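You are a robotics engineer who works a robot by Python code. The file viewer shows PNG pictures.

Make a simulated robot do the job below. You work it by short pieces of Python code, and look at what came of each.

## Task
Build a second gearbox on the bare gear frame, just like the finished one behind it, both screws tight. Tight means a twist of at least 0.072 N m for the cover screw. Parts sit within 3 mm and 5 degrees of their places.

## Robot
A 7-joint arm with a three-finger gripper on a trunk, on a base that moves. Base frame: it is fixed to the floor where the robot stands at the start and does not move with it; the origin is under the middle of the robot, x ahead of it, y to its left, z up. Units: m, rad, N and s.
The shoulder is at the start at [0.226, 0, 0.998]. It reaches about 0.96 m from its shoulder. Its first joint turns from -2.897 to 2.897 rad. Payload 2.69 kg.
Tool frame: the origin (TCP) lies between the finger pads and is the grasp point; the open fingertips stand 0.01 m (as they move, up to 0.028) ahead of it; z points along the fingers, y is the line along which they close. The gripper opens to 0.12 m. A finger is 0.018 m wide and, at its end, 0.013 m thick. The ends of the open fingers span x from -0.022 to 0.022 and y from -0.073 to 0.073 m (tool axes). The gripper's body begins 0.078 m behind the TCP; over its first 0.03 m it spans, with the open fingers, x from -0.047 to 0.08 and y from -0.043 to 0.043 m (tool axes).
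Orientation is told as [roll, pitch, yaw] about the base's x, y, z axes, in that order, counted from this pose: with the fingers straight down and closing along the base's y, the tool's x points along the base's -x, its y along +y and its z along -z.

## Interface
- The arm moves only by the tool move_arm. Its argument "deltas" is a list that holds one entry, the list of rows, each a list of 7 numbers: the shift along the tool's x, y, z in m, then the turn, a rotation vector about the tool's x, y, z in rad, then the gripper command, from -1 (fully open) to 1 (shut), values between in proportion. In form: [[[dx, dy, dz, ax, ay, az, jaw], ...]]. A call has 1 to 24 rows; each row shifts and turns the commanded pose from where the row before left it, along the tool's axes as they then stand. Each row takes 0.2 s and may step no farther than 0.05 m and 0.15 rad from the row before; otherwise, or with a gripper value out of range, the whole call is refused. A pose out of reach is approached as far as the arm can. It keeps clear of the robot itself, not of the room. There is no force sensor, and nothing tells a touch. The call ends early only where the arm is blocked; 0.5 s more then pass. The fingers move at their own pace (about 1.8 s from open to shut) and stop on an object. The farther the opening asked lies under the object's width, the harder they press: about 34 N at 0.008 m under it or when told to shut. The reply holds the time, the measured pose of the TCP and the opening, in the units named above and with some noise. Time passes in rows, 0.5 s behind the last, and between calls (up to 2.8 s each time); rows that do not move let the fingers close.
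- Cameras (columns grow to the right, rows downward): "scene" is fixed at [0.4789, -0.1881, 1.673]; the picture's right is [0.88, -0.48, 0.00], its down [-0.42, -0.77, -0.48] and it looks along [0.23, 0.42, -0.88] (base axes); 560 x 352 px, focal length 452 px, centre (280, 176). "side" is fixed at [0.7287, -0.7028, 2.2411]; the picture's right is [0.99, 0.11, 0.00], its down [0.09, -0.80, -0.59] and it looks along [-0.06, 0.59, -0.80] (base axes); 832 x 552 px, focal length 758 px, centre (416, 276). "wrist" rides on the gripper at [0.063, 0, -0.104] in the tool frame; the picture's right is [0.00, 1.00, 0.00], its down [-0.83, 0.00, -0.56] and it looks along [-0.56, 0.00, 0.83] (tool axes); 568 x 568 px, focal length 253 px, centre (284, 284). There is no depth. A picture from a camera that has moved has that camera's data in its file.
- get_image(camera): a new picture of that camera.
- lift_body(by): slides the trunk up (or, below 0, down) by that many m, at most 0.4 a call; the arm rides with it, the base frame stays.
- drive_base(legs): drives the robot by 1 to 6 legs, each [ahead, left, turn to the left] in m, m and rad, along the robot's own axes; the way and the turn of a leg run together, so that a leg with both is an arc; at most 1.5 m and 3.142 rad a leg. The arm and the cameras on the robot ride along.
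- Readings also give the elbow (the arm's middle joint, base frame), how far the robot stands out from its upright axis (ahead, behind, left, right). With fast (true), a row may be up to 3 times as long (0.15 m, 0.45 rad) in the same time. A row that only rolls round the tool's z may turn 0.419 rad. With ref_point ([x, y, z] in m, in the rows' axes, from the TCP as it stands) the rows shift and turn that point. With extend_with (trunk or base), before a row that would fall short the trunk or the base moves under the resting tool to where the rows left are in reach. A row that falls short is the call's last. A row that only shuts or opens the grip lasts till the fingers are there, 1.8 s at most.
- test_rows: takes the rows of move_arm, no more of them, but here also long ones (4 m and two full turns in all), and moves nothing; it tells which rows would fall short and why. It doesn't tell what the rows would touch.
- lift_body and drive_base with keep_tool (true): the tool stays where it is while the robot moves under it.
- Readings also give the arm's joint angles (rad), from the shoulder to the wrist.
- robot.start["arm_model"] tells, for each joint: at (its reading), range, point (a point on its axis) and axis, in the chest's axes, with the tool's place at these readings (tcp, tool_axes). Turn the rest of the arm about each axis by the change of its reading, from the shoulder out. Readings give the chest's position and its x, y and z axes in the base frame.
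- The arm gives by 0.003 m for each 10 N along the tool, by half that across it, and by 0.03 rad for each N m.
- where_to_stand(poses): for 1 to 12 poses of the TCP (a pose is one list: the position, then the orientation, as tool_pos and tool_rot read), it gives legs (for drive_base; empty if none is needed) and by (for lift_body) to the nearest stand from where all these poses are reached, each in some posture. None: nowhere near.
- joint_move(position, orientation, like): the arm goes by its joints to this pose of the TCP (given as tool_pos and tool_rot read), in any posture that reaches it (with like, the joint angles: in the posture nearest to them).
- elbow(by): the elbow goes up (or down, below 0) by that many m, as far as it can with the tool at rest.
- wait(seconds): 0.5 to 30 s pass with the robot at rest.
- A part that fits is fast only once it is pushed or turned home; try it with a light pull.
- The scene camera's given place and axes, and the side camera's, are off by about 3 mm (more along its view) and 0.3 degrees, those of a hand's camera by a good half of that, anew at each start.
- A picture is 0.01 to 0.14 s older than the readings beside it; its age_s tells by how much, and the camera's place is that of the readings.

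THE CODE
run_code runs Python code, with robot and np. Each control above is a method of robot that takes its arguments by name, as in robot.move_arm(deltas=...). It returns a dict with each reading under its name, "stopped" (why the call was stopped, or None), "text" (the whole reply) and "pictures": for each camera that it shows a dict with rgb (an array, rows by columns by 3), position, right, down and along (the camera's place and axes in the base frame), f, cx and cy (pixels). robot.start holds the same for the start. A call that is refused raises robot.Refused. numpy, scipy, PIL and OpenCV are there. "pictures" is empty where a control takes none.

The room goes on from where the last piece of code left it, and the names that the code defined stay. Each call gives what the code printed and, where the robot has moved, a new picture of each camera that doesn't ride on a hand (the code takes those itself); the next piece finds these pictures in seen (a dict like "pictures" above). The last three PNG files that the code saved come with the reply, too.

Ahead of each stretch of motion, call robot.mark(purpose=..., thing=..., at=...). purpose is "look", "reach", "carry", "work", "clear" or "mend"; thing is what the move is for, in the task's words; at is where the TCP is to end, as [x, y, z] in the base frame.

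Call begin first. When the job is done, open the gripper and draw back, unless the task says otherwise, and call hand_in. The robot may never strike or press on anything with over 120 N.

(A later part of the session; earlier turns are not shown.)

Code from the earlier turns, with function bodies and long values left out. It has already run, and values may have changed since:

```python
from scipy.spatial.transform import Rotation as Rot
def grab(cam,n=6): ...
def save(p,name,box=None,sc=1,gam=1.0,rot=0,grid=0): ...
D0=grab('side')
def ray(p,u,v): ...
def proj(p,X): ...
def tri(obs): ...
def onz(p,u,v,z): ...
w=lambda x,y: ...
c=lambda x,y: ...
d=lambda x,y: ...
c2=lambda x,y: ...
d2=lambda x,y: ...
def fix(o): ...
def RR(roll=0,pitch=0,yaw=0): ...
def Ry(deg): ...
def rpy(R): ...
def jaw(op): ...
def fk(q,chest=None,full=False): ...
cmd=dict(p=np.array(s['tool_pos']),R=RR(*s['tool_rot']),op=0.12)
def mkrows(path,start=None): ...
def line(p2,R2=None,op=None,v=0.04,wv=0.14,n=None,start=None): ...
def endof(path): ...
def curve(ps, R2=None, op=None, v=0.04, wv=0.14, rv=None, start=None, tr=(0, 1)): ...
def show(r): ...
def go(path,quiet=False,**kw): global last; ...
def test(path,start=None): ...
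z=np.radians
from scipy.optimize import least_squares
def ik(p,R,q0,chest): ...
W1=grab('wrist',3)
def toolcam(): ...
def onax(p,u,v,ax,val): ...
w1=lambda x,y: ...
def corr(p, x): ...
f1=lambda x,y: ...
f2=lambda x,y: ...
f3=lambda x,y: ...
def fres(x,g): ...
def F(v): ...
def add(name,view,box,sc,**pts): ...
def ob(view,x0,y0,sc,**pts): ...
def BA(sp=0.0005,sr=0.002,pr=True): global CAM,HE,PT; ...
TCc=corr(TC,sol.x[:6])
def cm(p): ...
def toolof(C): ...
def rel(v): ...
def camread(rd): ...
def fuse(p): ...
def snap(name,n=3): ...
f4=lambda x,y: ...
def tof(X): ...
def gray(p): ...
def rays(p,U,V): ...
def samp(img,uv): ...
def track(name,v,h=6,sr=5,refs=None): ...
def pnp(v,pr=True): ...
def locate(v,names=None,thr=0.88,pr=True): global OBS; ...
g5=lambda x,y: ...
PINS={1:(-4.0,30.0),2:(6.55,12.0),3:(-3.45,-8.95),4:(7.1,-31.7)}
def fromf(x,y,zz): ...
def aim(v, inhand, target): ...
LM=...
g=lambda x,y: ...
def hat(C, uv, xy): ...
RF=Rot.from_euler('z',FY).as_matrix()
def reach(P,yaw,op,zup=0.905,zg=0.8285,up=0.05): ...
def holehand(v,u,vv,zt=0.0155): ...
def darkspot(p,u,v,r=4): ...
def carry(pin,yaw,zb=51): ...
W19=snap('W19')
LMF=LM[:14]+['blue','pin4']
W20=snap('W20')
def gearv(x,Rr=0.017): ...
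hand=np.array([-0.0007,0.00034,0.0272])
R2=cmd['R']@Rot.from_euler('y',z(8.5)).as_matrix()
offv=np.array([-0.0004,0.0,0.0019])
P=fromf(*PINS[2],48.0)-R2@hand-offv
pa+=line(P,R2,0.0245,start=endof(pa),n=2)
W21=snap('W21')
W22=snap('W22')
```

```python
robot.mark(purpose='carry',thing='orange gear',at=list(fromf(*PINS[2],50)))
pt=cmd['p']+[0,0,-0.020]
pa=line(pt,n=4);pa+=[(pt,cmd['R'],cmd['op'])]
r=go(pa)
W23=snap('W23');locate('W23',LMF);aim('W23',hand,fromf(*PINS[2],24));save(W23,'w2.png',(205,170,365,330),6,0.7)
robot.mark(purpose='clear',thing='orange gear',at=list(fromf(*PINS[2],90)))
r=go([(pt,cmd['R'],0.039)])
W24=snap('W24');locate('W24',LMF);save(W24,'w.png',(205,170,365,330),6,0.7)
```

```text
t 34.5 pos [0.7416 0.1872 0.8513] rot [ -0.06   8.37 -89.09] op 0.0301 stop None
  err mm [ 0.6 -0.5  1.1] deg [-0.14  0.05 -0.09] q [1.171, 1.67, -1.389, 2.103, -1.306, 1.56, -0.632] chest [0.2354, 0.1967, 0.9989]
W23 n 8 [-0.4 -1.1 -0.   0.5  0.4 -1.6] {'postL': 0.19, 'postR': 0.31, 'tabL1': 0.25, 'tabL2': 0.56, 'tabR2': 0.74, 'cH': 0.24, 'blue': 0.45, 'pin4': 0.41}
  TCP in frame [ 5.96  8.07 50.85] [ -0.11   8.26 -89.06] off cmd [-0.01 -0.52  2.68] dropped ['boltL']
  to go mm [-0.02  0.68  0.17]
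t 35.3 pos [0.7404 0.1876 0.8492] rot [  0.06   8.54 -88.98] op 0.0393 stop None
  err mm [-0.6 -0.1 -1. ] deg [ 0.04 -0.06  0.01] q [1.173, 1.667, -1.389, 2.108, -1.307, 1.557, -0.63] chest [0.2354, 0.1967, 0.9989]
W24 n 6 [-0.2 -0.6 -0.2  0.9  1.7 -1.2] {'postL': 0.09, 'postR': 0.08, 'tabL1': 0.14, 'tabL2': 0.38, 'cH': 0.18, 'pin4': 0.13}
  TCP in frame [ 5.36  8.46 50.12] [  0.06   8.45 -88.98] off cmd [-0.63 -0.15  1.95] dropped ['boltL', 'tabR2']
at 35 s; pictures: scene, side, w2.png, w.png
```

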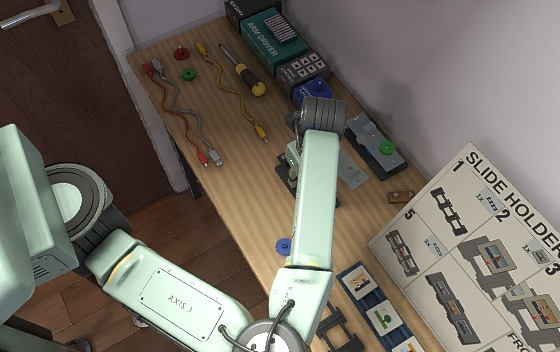

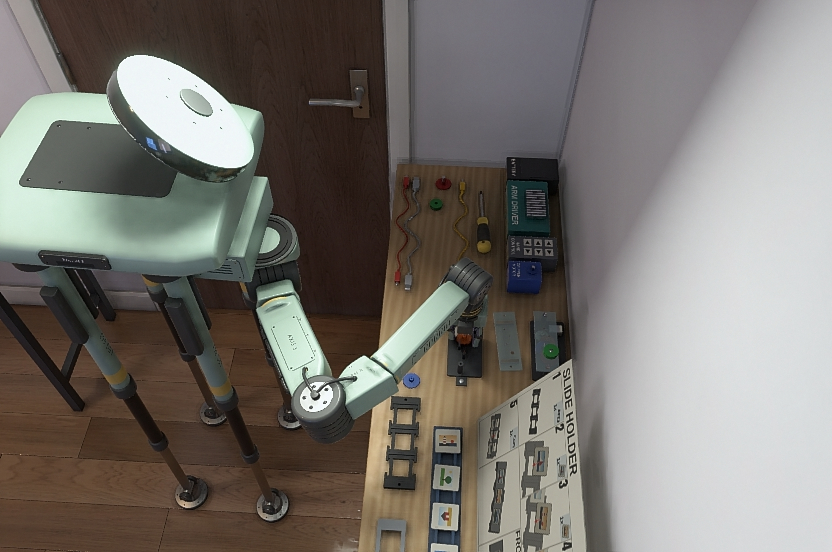

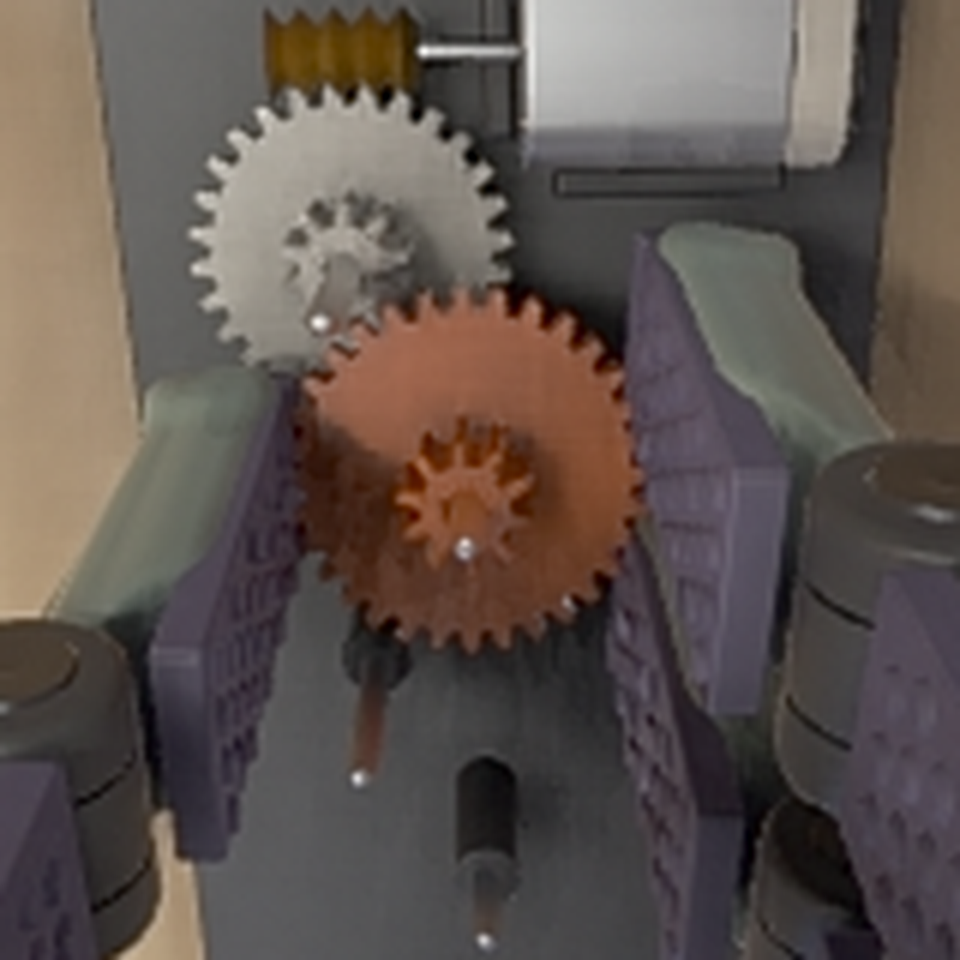

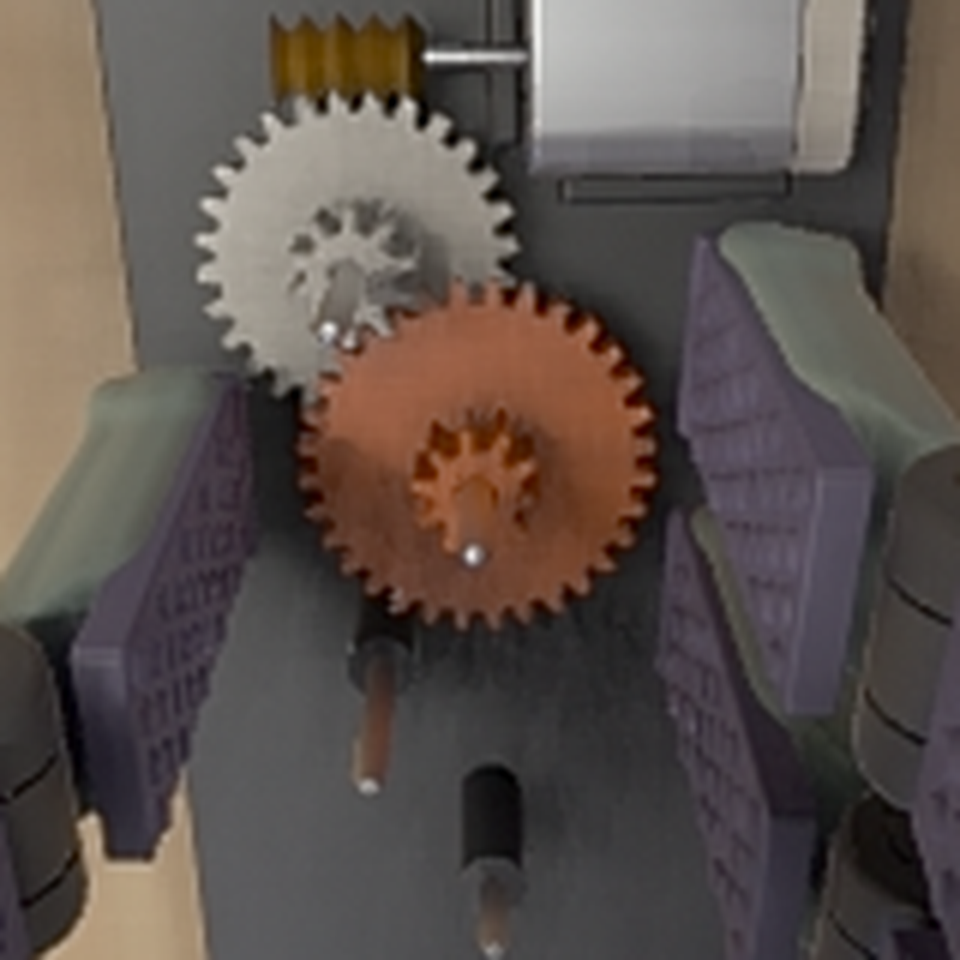

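```python
g=lambda x,y:(205+x/6,170+y/6)
C=CAM['W24']
for zz in (18,20,22,24,27):
    P=[onz(C,*g(*a),0.802+zz/1e3) for a in [(297,465),(659,468),(478,281),(480,632)]];print(zz,np.linalg.norm(P[0]-P[1])*1e3,tof((P[2]+P[3])/2))
robot.mark(purpose='reach',thing='blue gear',at=[0.636,0.083,0.829])
pa=reach(PT['blue'],-89,0.048,up=0.065);print(np.array([tof(a[0]) for a in pa]))
r=go(pa)
W25=snap('W25');locate('W25',LM+['blue'],0.85);save(W25,'w.png',(205,190,365,330),7,0.7)
```

```text
18 35.033025391775126 [ 7.   10.79 18.  ]
20 34.53969576840831 [ 7.  11.4 20. ]
22 34.04636614504127 [ 7.01 12.01 22.  ]
24 33.55303652167434 [ 7.01 12.62 24.  ]
27 32.81304208662401 [ 7.02 13.53 27.  ]
[[   5.99    8.58   67.68]
 [   5.99    8.58   87.18]
 [  -8.18   -4.45  102.88]
 [ -27.47  -22.18  106.56]
 [ -46.95  -40.09  105.21]
 [ -65.98  -57.59   99.44]
 [ -83.63  -73.82   88.28]
 [ -97.38  -86.45   69.74]
 [-102.49  -91.16   44.5 ]
 [-102.49  -91.16   31.5 ]
 [-102.49  -91.16   26.5 ]]
t 37.9 pos [0.6374 0.0839 0.8283] rot [  0.     0.11 -89.09] op 0.0479 stop None
  err mm [ 0.3  0.7 -0.2] deg [ 0.11  0.   -0.09] q [1.564, 1.63, -1.377, 2.389, -1.388, 1.656, -0.745] chest [0.2355, 0.1967, 0.9989]
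W25 n 2 [-0.8 -0.7  1.2  0.9 -0.9  2.1] {'postR': 0.1, 'blue': 0.17}
  TCP in frame [-102.86  -90.94   28.18] [  0.05   0.1  -89.36] off cmd [-0.37  0.2   1.68] dropped ['tabR1', 'tabR2']
at 38 s; pictures: scene, side, w.png
```

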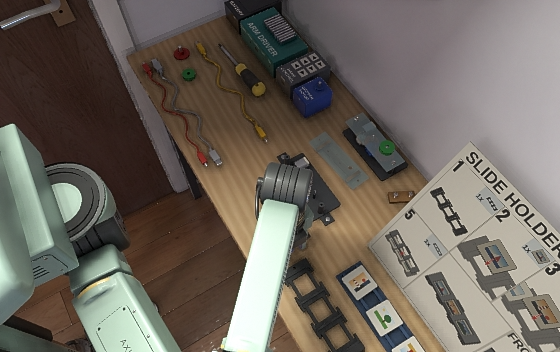

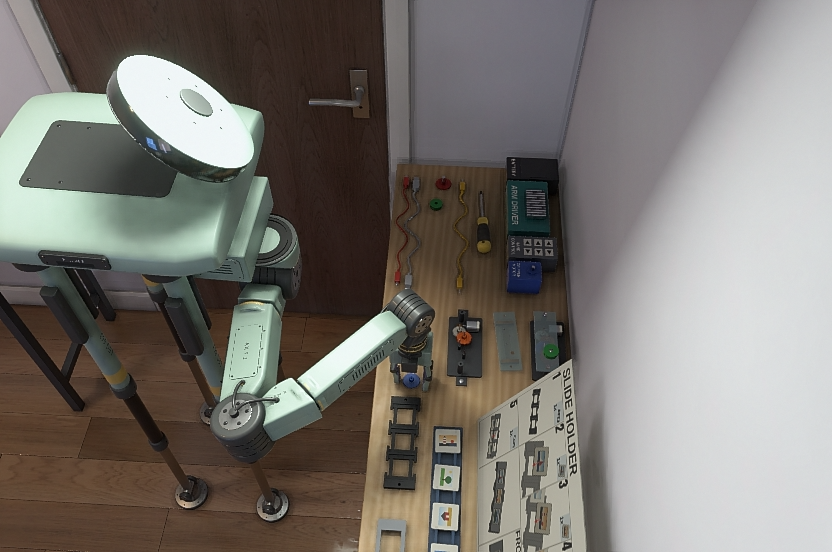

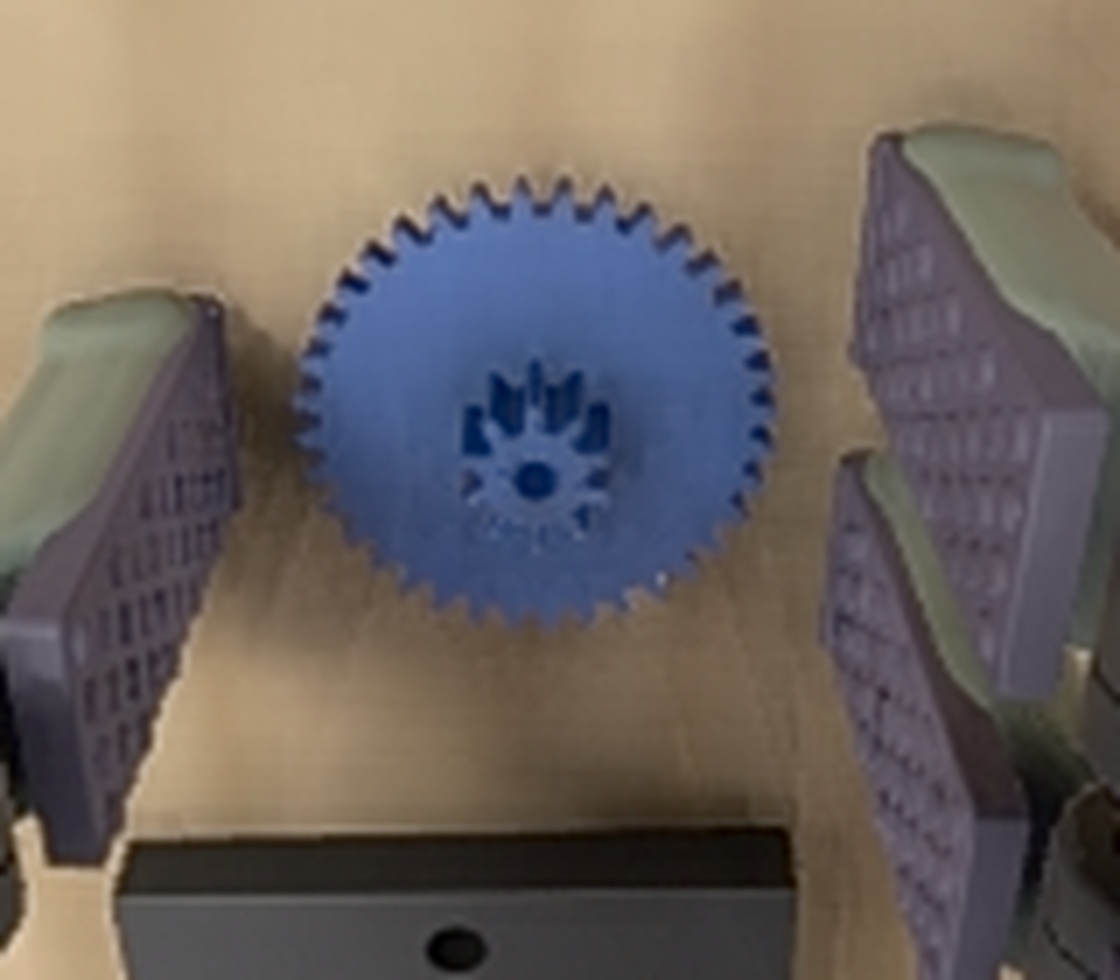

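```python
PINS[3]=(-3.4,-8.98)
r=go([(cmd['p'].copy(),cmd['R'],0.029)])
assert 0.032<r['opening']<0.038
W26=snap('W26');uv=darkspot(W26,283,258);print(uv);hand=holehand('W26',*uv)
robot.mark(purpose='carry',thing='blue gear',at=list(fromf(*PINS[3],56)))
hb=cmd['R']@hand;hb[2]=0;hf=RF.T@hb*1e3
r=go(carry((PINS[3][0]-hf[0],PINS[3][1]-hf[1]),-89,49.5))
LMF=LM[1:14]+['pin4','pin1','pin2']
W27=snap('W27');locate('W27',LMF);save(W27,'w.png',(205,130,365,330),6,0.7)
uv=darkspot(W27,283,258);print(uv);hand=holehand('W27',*uv);aim('W27',hand,fromf(*PINS[3],49))
```

```text
t 39.0 pos [0.6374 0.084  0.8284] rot [  0.     0.11 -89.09] op 0.034 stop None
  err mm [ 0.3  0.8 -0.1] deg [ 0.11  0.   -0.09] q [1.564, 1.63, -1.377, 2.389, -1.388, 1.656, -0.745] chest [0.2354, 0.1967, 0.9989]
(np.float64(281.854042723284), np.float64(258.52745965642896))
  hole in hand [-0.7608 -0.0634 15.5   ]
t 41.0 pos [0.733  0.1706 0.8778] rot [  0.     0.17 -89.15] op 0.034 stop None
  err mm [-0.2 -0.1  0.8] deg [ 0.17  0.   -0.15] q [1.159, 1.77, -1.36, 2.115, -1.29, 1.642, -0.597] chest [0.2354, 0.1966, 0.9989]
W27 n 4 [ 0.1 -0.5  0.3  0.4  0.6 -0.1] {'postL': 0.07, 'postR': 0.26, 'tabR2': 0.59, 'cH': 0.14}
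  TCP in frame [-2.83 -8.04 77.67] [  0.02   0.09 -89.21] off cmd [-0.22 -0.    2.67] dropped ['tabR1']
(np.float64(281.9465790701612), np.float64(258.5837507381149))
  hole in hand [-0.7936 -0.0151 15.5   ]
  to go mm [-0.53 -0.21 -1.16]
at 41 s; pictures: scene, side, w.png
```

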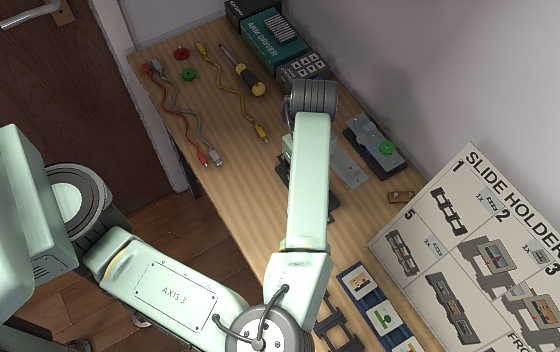

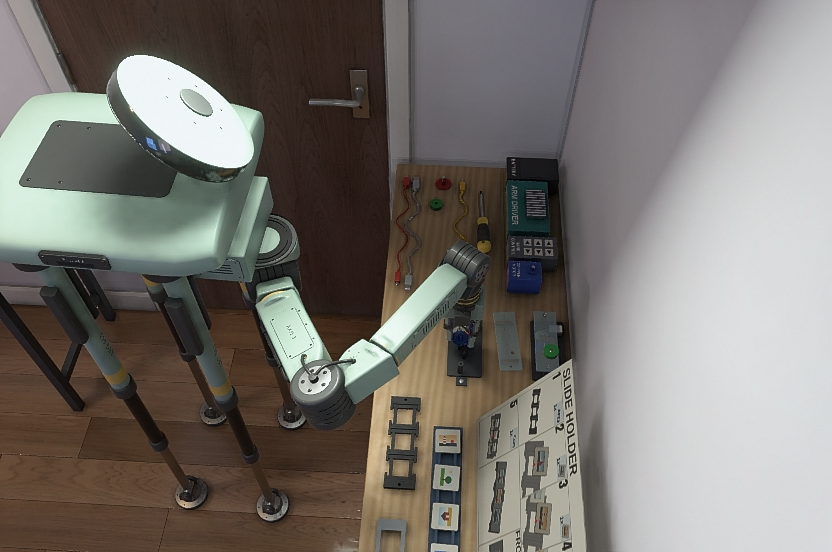

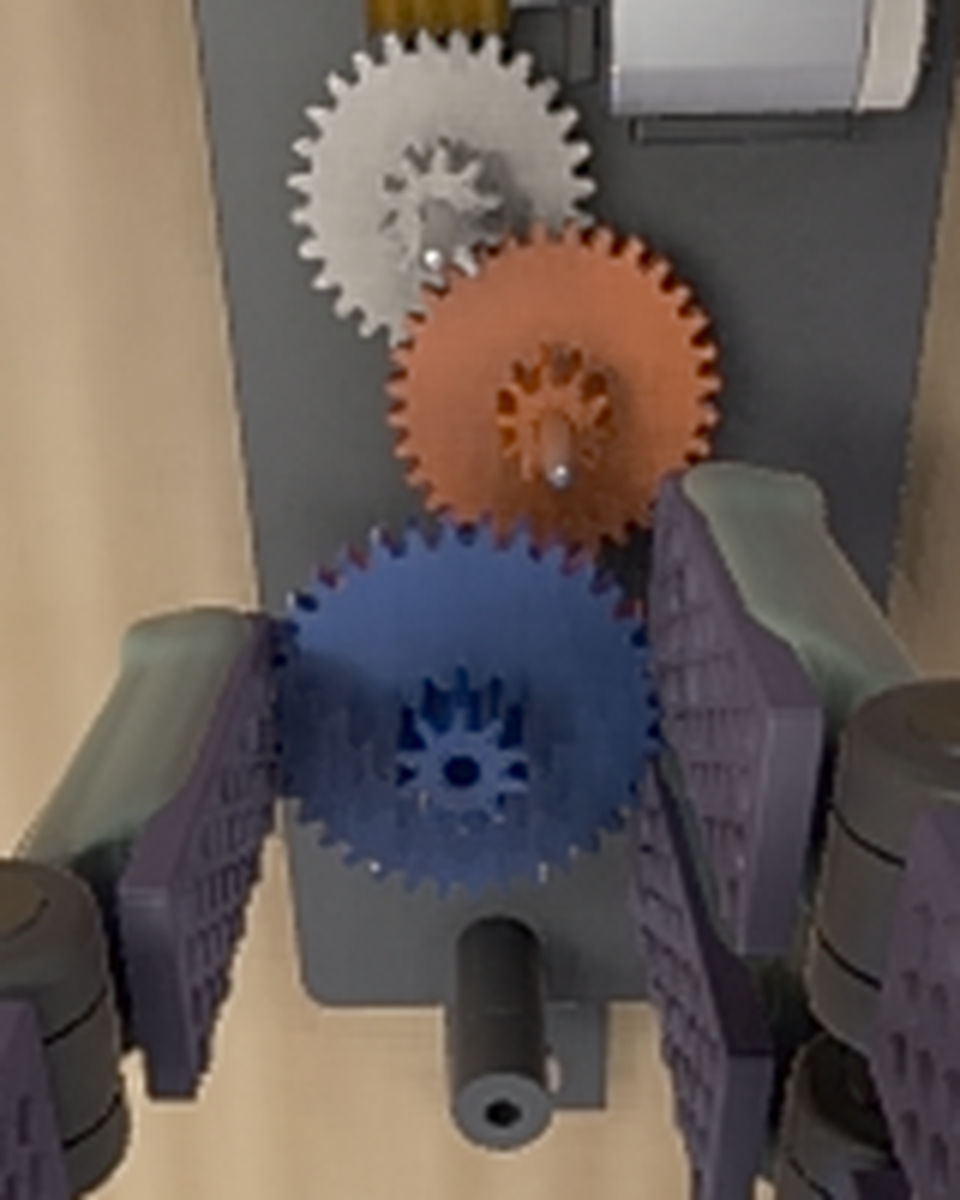

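```python
PT['pin1']=fromf(-4.03,30.0,46.0);PT['pin2']=fromf(6.35,11.95,46.0)
ob('W27',205,130,6,pin1=(432,258),pin2=(560,472));pnp('W27')
hand[0]=-0.00065
r=go(line(aim('W27',hand,fromf(*PINS[3],44.3)),n=3))
W28=snap('W28');locate('W28',LMF);aim('W28',hand,fromf(*PINS[3],44.3));print(darkspot(W28,283,258));save(W28,'w.png',(205,170,365,330),6,0.7)
```

```text
W27 n 6 [ 0.2 -0.4  0.3  0.7  0.2 -0.2] {'postL': 0.17, 'postR': 0.28, 'tabR2': 0.62, 'cH': 0.11, 'pin1': 0.36, 'pin2': 0.33}
  to go mm [-0.58 -0.33 -5.92]
t 41.8 pos [0.7321 0.1714 0.8745] rot [  0.06   0.23 -89.09] op 0.034 stop None
  err mm [-0.5  1.   3.4] deg [ 0.23 -0.05 -0.1 ] q [1.161, 1.766, -1.365, 2.122, -1.297, 1.635, -0.593] chest [0.2353, 0.1967, 0.999]
W28 n 6 [ 0.2 -0.5  0.1  0.4  0.6 -0.2] {'postL': 0.09, 'postR': 0.21, 'tabR2': 0.55, 'cH': 0.24, 'pin1': 0.36, 'pin2': 0.39}
  TCP in frame [-3.73 -7.42 74.26] [  0.12   0.14 -89.17] off cmd [-0.57  0.91  5.18] dropped ['tabR1']
  to go mm [ 0.35 -0.96 -2.46]
(np.float64(281.9360579502772), np.float64(258.5964645561318))
at 42 s; pictures: scene, side, w.png
```

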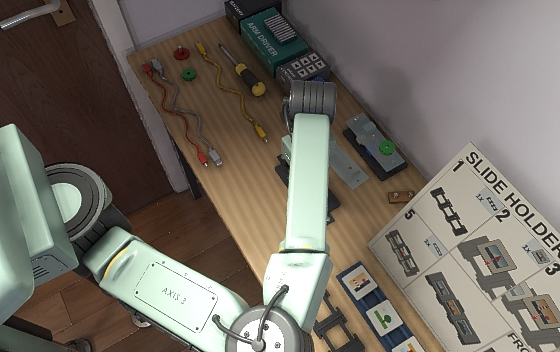

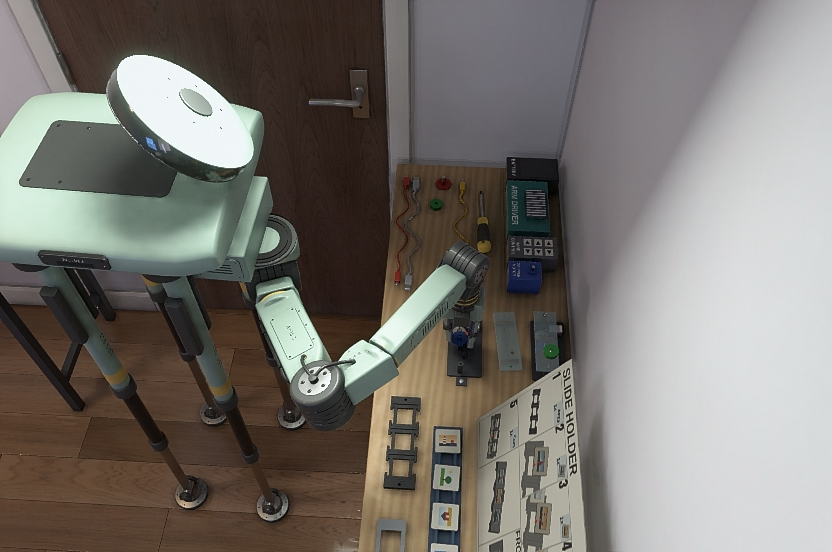

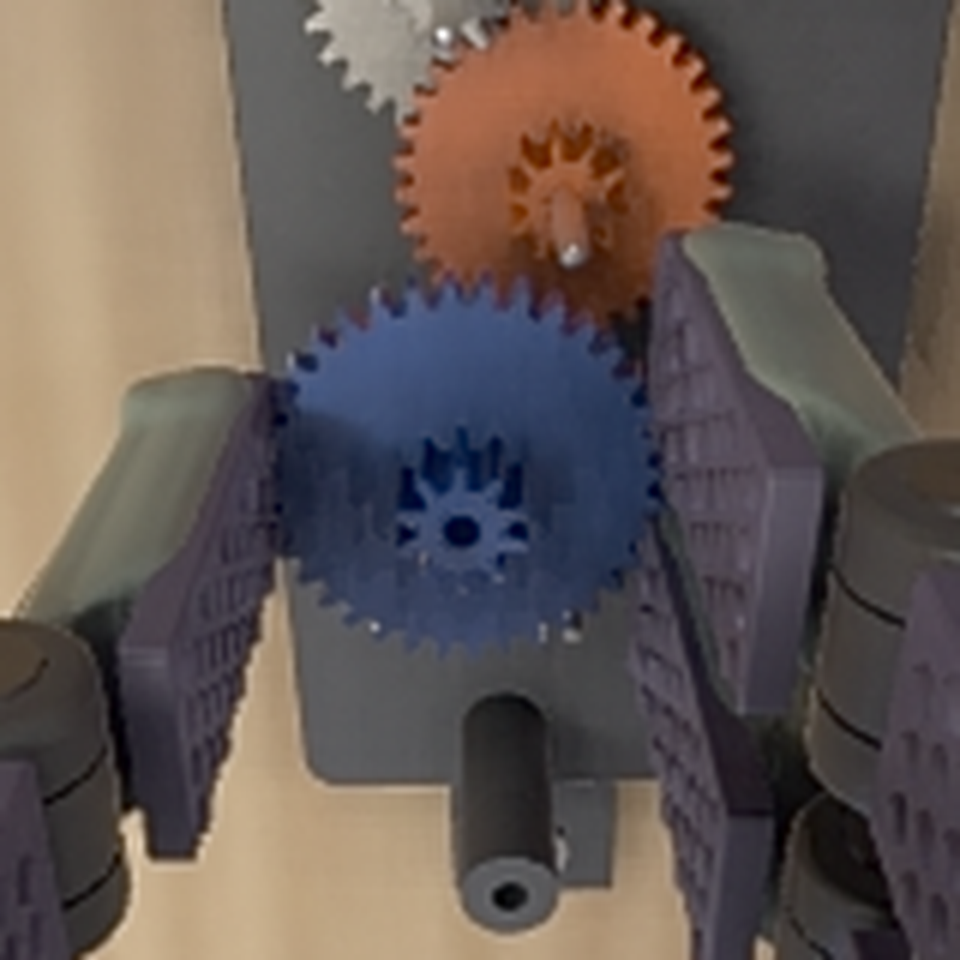

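```python
pt=aim('W28',hand,fromf(*PINS[3],44.3));pt[2]=cmd['p'][2]+0.0014
r=go(line(pt,n=2))
W29=snap('W29');locate('W29',LMF);aim('W29',hand,fromf(*PINS[3],45.7));print(darkspot(W29,283,258))
```

```text
to go mm [ 0.35 -0.96 -2.46]
t 42.6 pos [0.7335 0.1706 0.8721] rot [ -0.06   0.11 -89.09] op 0.034 stop None
  err mm [ 0.6  1.2 -0.4] deg [ 0.11  0.06 -0.09] q [1.161, 1.765, -1.368, 2.117, -1.299, 1.637, -0.599] chest [0.2354, 0.1967, 0.9988]
W29 n 6 [-0.3  0.1 -0.3  0.2  0.5 -0.1] {'postL': 0.06, 'postR': 0.33, 'tabR2': 0.47, 'cH': 0.22, 'pin1': 0.24, 'pin2': 0.6}
  TCP in frame [-2.73 -8.64 73.  ] [ -0.02   0.06 -89.17] off cmd [0.13 0.7  2.51] dropped ['tabR1']
  to go mm [-0.64  0.25  0.2 ]
(np.float64(281.94688013615774), np.float64(258.58519868848083))
at 43 s; pictures: scene, side
```

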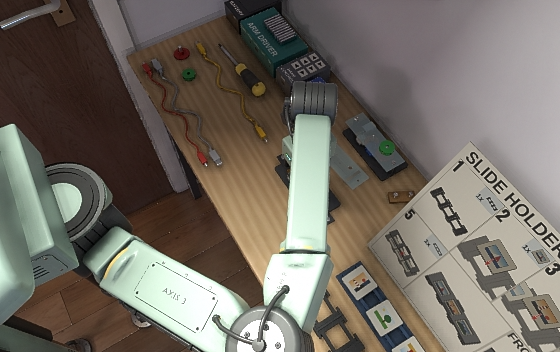

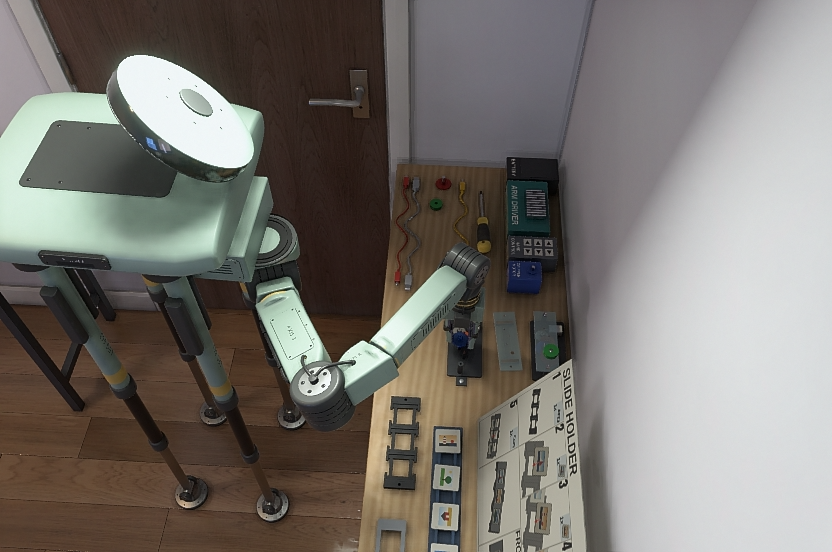

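```python
pt=cmd['p']+[-0.0004,0.0001,-0.003]
r=go(line(pt,n=2))
W30=snap('W30');locate('W30',LMF);e=aim('W30',hand,fromf(*PINS[3],42.7))-cmd['p'];print(darkspot(W30,283,258))
if abs(e[2])<0.001:
    pt=cmd['p']+[0,0,-0.0135]
    pa=line(pt,n=3);pa+=[(pt,cmd['R'],cmd['op'])]
    r=go(pa,quiet=True)
    robot.mark(purpose='clear',thing='blue gear',at=list(fromf(*PINS[3],95)))
    r=go([(pt,cmd['R'],0.043)])
    W31=snap('W31');locate('W31',LMF);save(W31,'w.png',(205,150,365,330),6,0.7)
```

```text
t 43.2 pos [0.7329 0.1709 0.8697] rot [ -0.06   0.11 -89.09] op 0.034 stop None
  err mm [0.4 1.4 0.2] deg [ 0.11  0.06 -0.09] q [1.161, 1.763, -1.374, 2.121, -1.302, 1.634, -0.597] chest [0.2354, 0.1967, 0.9989]
W30 n 5 [-0.   0.4 -0.3  1.   1.  -0.2] {'postL': 0.02, 'postR': 0.28, 'tabR2': 0.6, 'cH': 0.27, 'pin2': 0.23}
  TCP in frame [-2.91 -8.61 70.96] [ -0.05   0.09 -89.17] off cmd [0.35 0.62 3.48] dropped ['tabR1']
  to go mm [-0.44  0.22 -0.76]
(np.float64(281.93420959177104), np.float64(258.5991932350397))
t 44.8 pos [0.7337 0.169  0.8564] rot [ -0.06   0.11 -89.09] op 0.0432 stop None
  err mm [ 1.2 -0.5  0.4] deg [ 0.11  0.06 -0.09] q [1.162, 1.747, -1.401, 2.133, -1.33, 1.616, -0.593] chest [0.2355, 0.1967, 0.9989]
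W31 n 7 [-0.4 -0.1 -0.2  1.7  0.4 -0.6] {'postL': 0.09, 'postR': 0.32, 'tabR2': 0.57, 'cH': 0.17, 'pin4': 0.62, 'pin1': 0.27, 'pin2': 0.24}
  TCP in frame [-3.03 -8.75 56.79] [ -0.06   0.13 -89.2 ] off cmd [0.24 0.48 2.81] dropped []
at 45 s; pictures: scene, side, w.png
```

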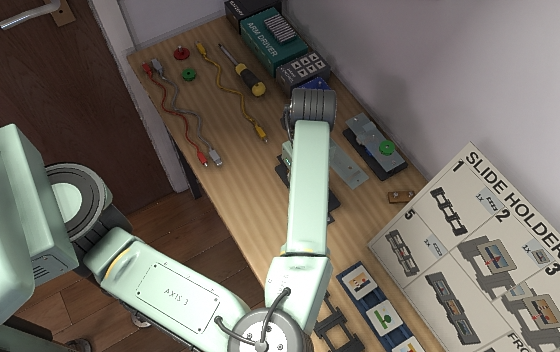

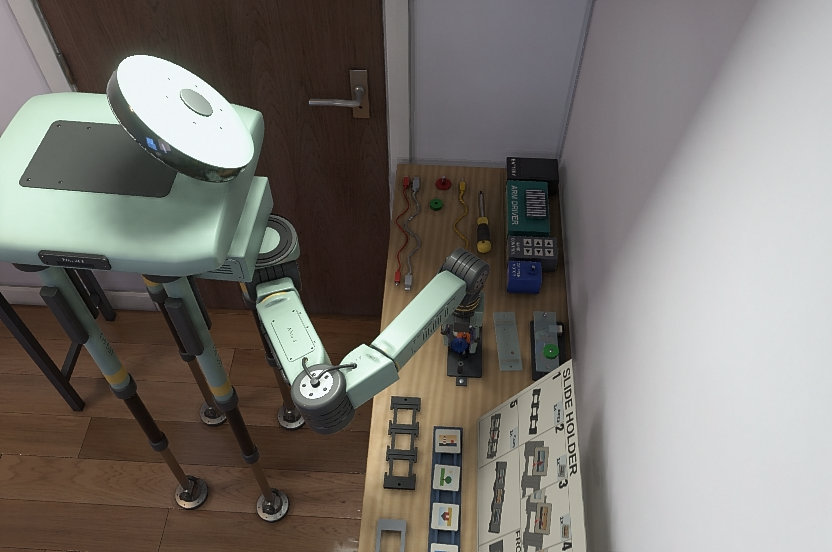

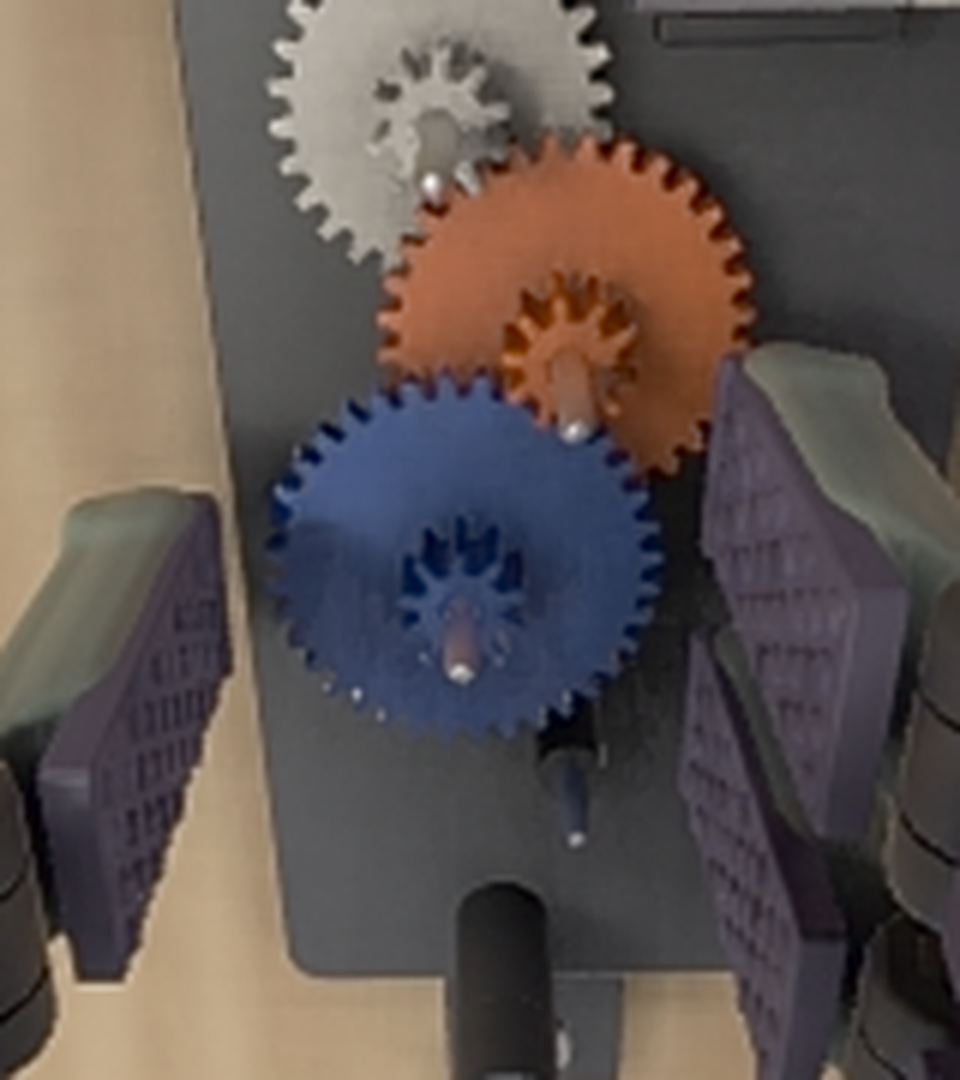

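```python
g=lambda x,y:(205+x/6,150+y/6)
C=CAM['W31'];print('pinion tops',hat(C,g(461,608),PINS[3]),hat(C,g(570,365),PINS[2]),hat(C,g(436,127),PINS[1]))
print('red top',tri([(CAM['S0'],160+157/8,30+137/8),(CAM['D0'],410+268/8,165+99/8),(CAM['W1'],390+737/10,180+392/10)]))
print('red disc',tri([(CAM['S0'],160+175/8,30+188/8),(CAM['D0'],410+269/8,165+150/8),(CAM['W1'],390+652/10,180+335/10)]))
print('pulley',tri([(CAM['S0'],160+228/8,30+346/8),(CAM['D0'],410+210/8,165+304/8),(CAM['W1'],390+234/10,180+276/10)]))
print('table end',onz(CAM['D0'],397,164,0.803),onz(CAM['W1'],1063/2,247/2,0.803),onz(CAM['W1'],975/2,470/2,0.803))
print('floor line',[onz(CAM['W1'],x/2,y/2,0) for x,y in [(750,252),(765,215),(845,20),(800,20)]])
print('door handle',tri([(CAM['D0'],311,103),(CAM['S0'],2,25)]))
save(D0,'sd.png',(340,0,620,260),4,0.7);save(W1,'w.png',(350,60,568,330),4,0.7)
```

```text
pinion tops [-3.2  -8.99 33.81] [ 6.68 12.01 30.56] [-4.15 30.03 24.57]
red top (array([0.6564, 0.661 , 0.8335]), [[0.21, -0.27], [0.07, -0.22], [-0.46, -0.72]])
red disc (array([0.6573, 0.6634, 0.8071]), [[-0.07, 0.15], [0.06, -0.11], [-0.07, 0.12]])
pulley (array([0.6448, 0.5866, 0.816 ]), [[0.03, 0.01], [0.05, -0.08], [-0.07, -0.14]])
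table end [0.5278 0.7255 0.803 ] [0.5307 0.7245 0.803 ] [0.6964 0.7377 0.803 ]
floor line [array([ 0.5573,  0.7512, -0.    ]), array([0.4951, 0.7682, 0.    ]), array([0.2252, 0.8434, 0.    ]), array([0.2255, 0.7676, 0.    ])]
door handle (array([0.3314, 0.6732, 1.0389]), [[-0.48, -0.48], [0.91, 0.33]])
at 45 s; pictures: sd.png, w.png
```

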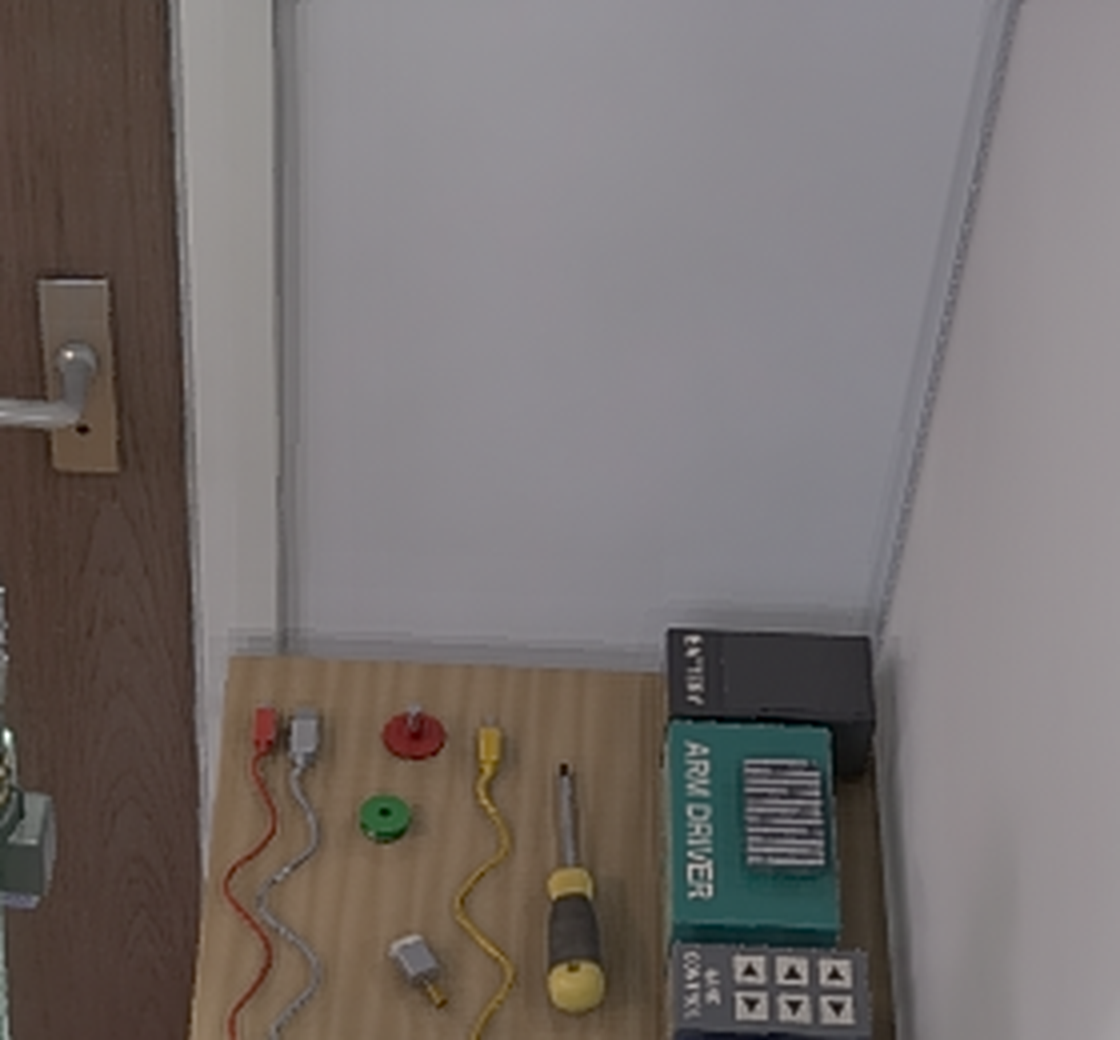

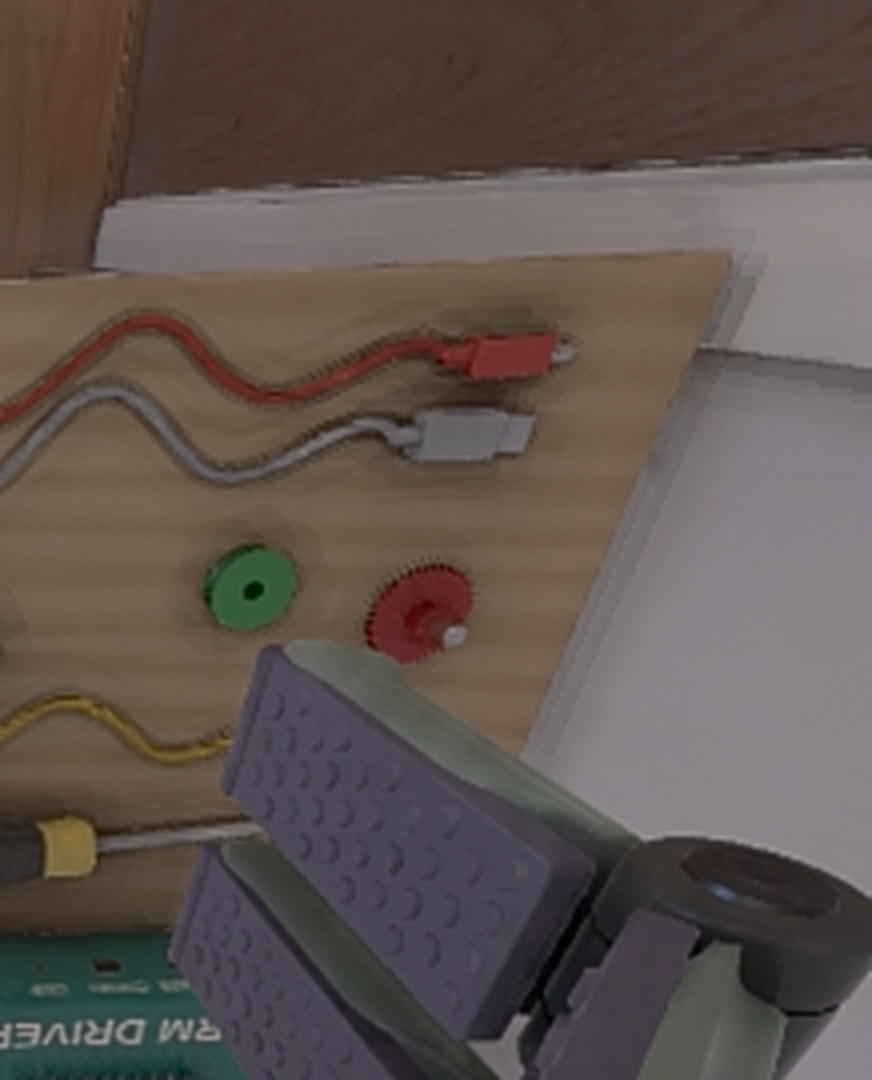

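```python
robot.mark(purpose='reach',thing='red output gear',at=[0.657,0.663,0.829])
p0=cmd['p'].copy()
pa=line(p0+[0,0,0.035],v=0.02);a=endof(pa)['p']
pa+=curve([(a[0],a[1],0.94),(0.66,0.62,0.95),(0.658,0.663,0.875)],Ry(-5),0.054,start=endof(pa),v=0.045,tr=(0.06,0.7))
print(len(pa));test(pa)
r=go(pa)
W32=snap('W32');save(W32,'w.png',None,2,0.7)
```

```text
17
every row is in reach
t 48.8 pos [0.657  0.6636 0.8756] rot [-0.17  0.06 -4.76] op 0.0543 stop None
  err mm [-1.   0.6  0.6] deg [-0.17  0.07  0.24] q [-0.206, 1.785, -1.513, 1.485, -1.36, 1.648, -1.349] chest [0.2354, 0.1966, 0.9989]
at 49 s; pictures: scene, side, w.png
```

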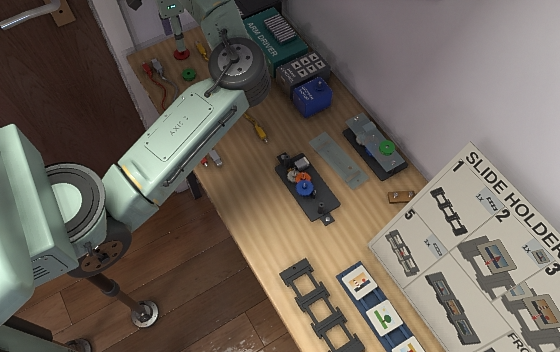

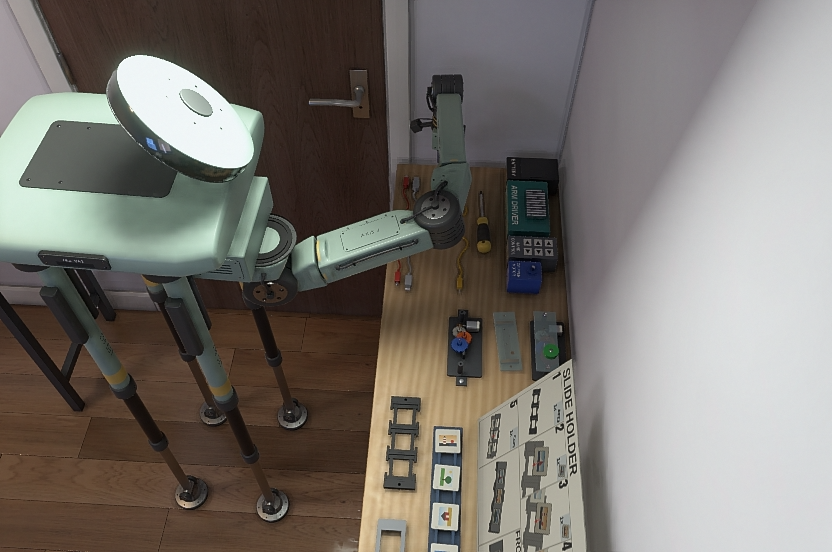

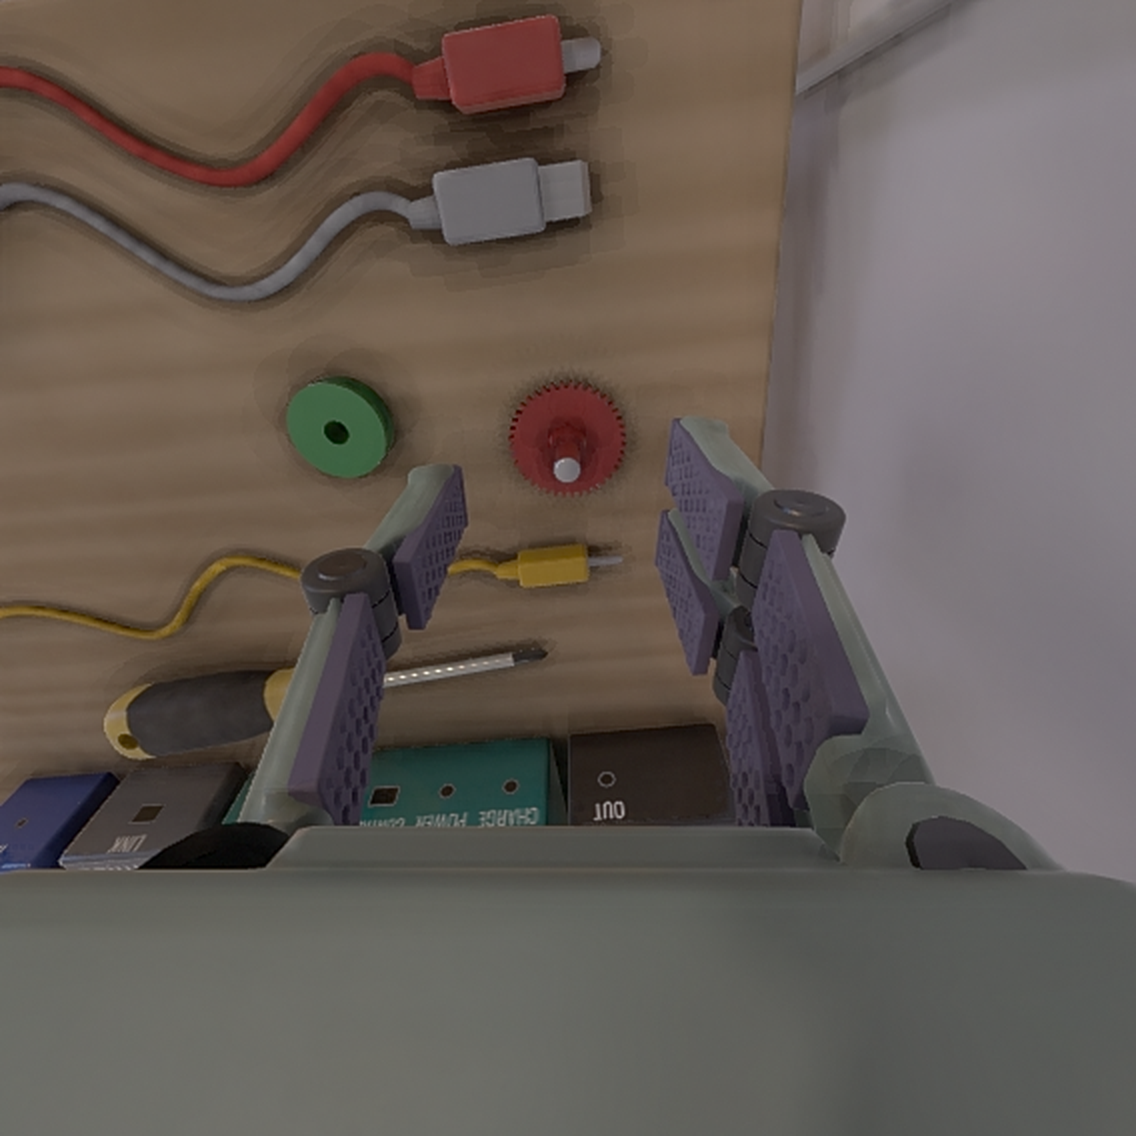

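```python
save(W32,'w.png',(135,175,325,260),6,0.7);save(W32,'w2.png',(40,310,290,390),5,0.7)
C=CAM['W32'];p,R=toolof(C);print(p,p-cmd['p'])
P=np.array([onz(C,x/2,y/2,0.807) for x,y in [(508,438),(628,438),(568,383),(568,498)]]);print(P,np.linalg.norm(P[0]-P[1]),np.linalg.norm(P[2]-P[3]))
print(onz(C,567/2,469/2,0.833),onz(C,337/2,432/2,0.816))
```

```text
[0.6567 0.6631 0.8777] [-0.0013  0.0001  0.0027]
[[0.654  0.6431 0.807 ]
 [0.6573 0.6849 0.807 ]
 [0.6371 0.6655 0.807 ]
 [0.6786 0.6622 0.807 ]] 0.04197954669583349 0.04166561972214239
[0.6563 0.6637 0.833 ] [0.6445 0.5885 0.816 ]
at 49 s; pictures: w.png, w2.png
```

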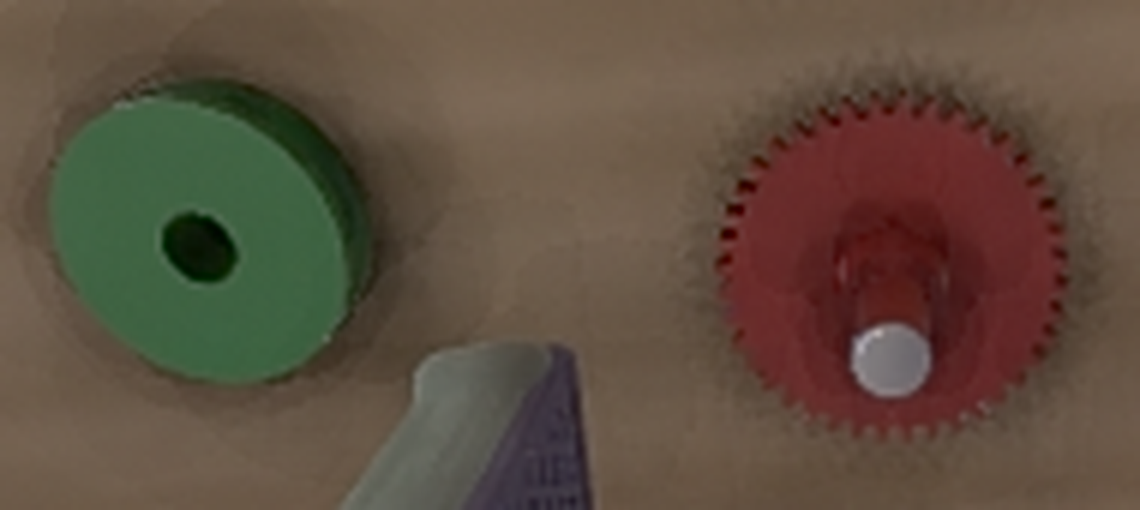

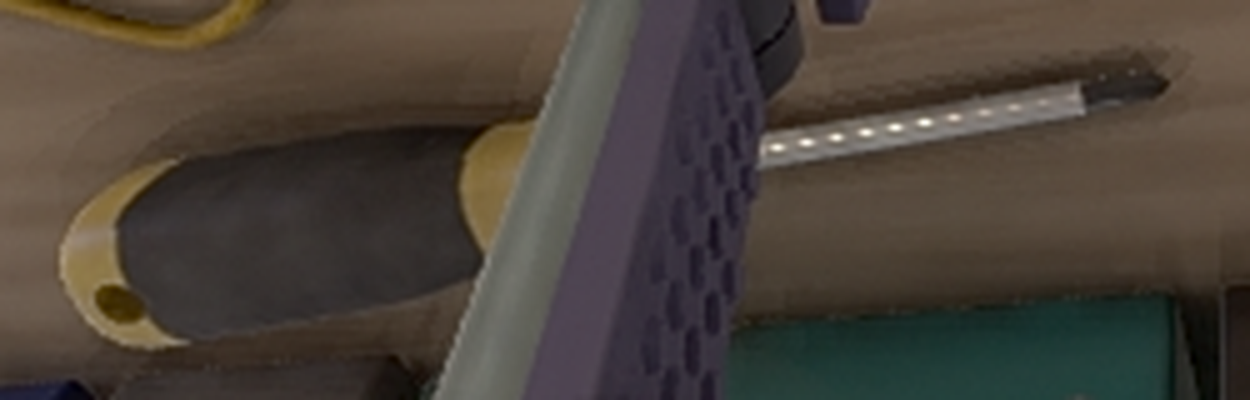

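```python
pt=cmd['p']+(np.array([0.6570,0.6639,0])-p);pt[2]=0.8283
pa=line(pt+[0,0,0.006],op=0.051,v=0.02);pa+=line(pt,start=endof(pa),n=1)
r=go(pa)
W33=snap('W33');save(W33,'w.png',(205,190,365,330),7,0.6)
r=go([(cmd['p'].copy(),cmd['R'],0.032)])
W34=snap('W34');save(W34,'w2.png',(205,190,365,330),7,0.6)
```

```text
t 50.0 pos [0.659  0.6639 0.8279] rot [-0.11  0.11 -4.93] op 0.051 stop None
  err mm [ 0.7  0.1 -0.4] deg [-0.1   0.12  0.07] q [-0.199, 1.726, -1.567, 1.513, -1.414, 1.585, -1.34] chest [0.2355, 0.1967, 0.9989]
t 51.2 pos [0.6584 0.6632 0.8276] rot [ 0.06  0.   -4.76] op 0.0376 stop None
  err mm [ 0.1 -0.6 -0.7] deg [ 0.06 -0.    0.24] q [-0.197, 1.726, -1.567, 1.518, -1.414, 1.583, -1.339] chest [0.2354, 0.1967, 0.9989]
at 51 s; pictures: scene, side, w.png, w2.png
```

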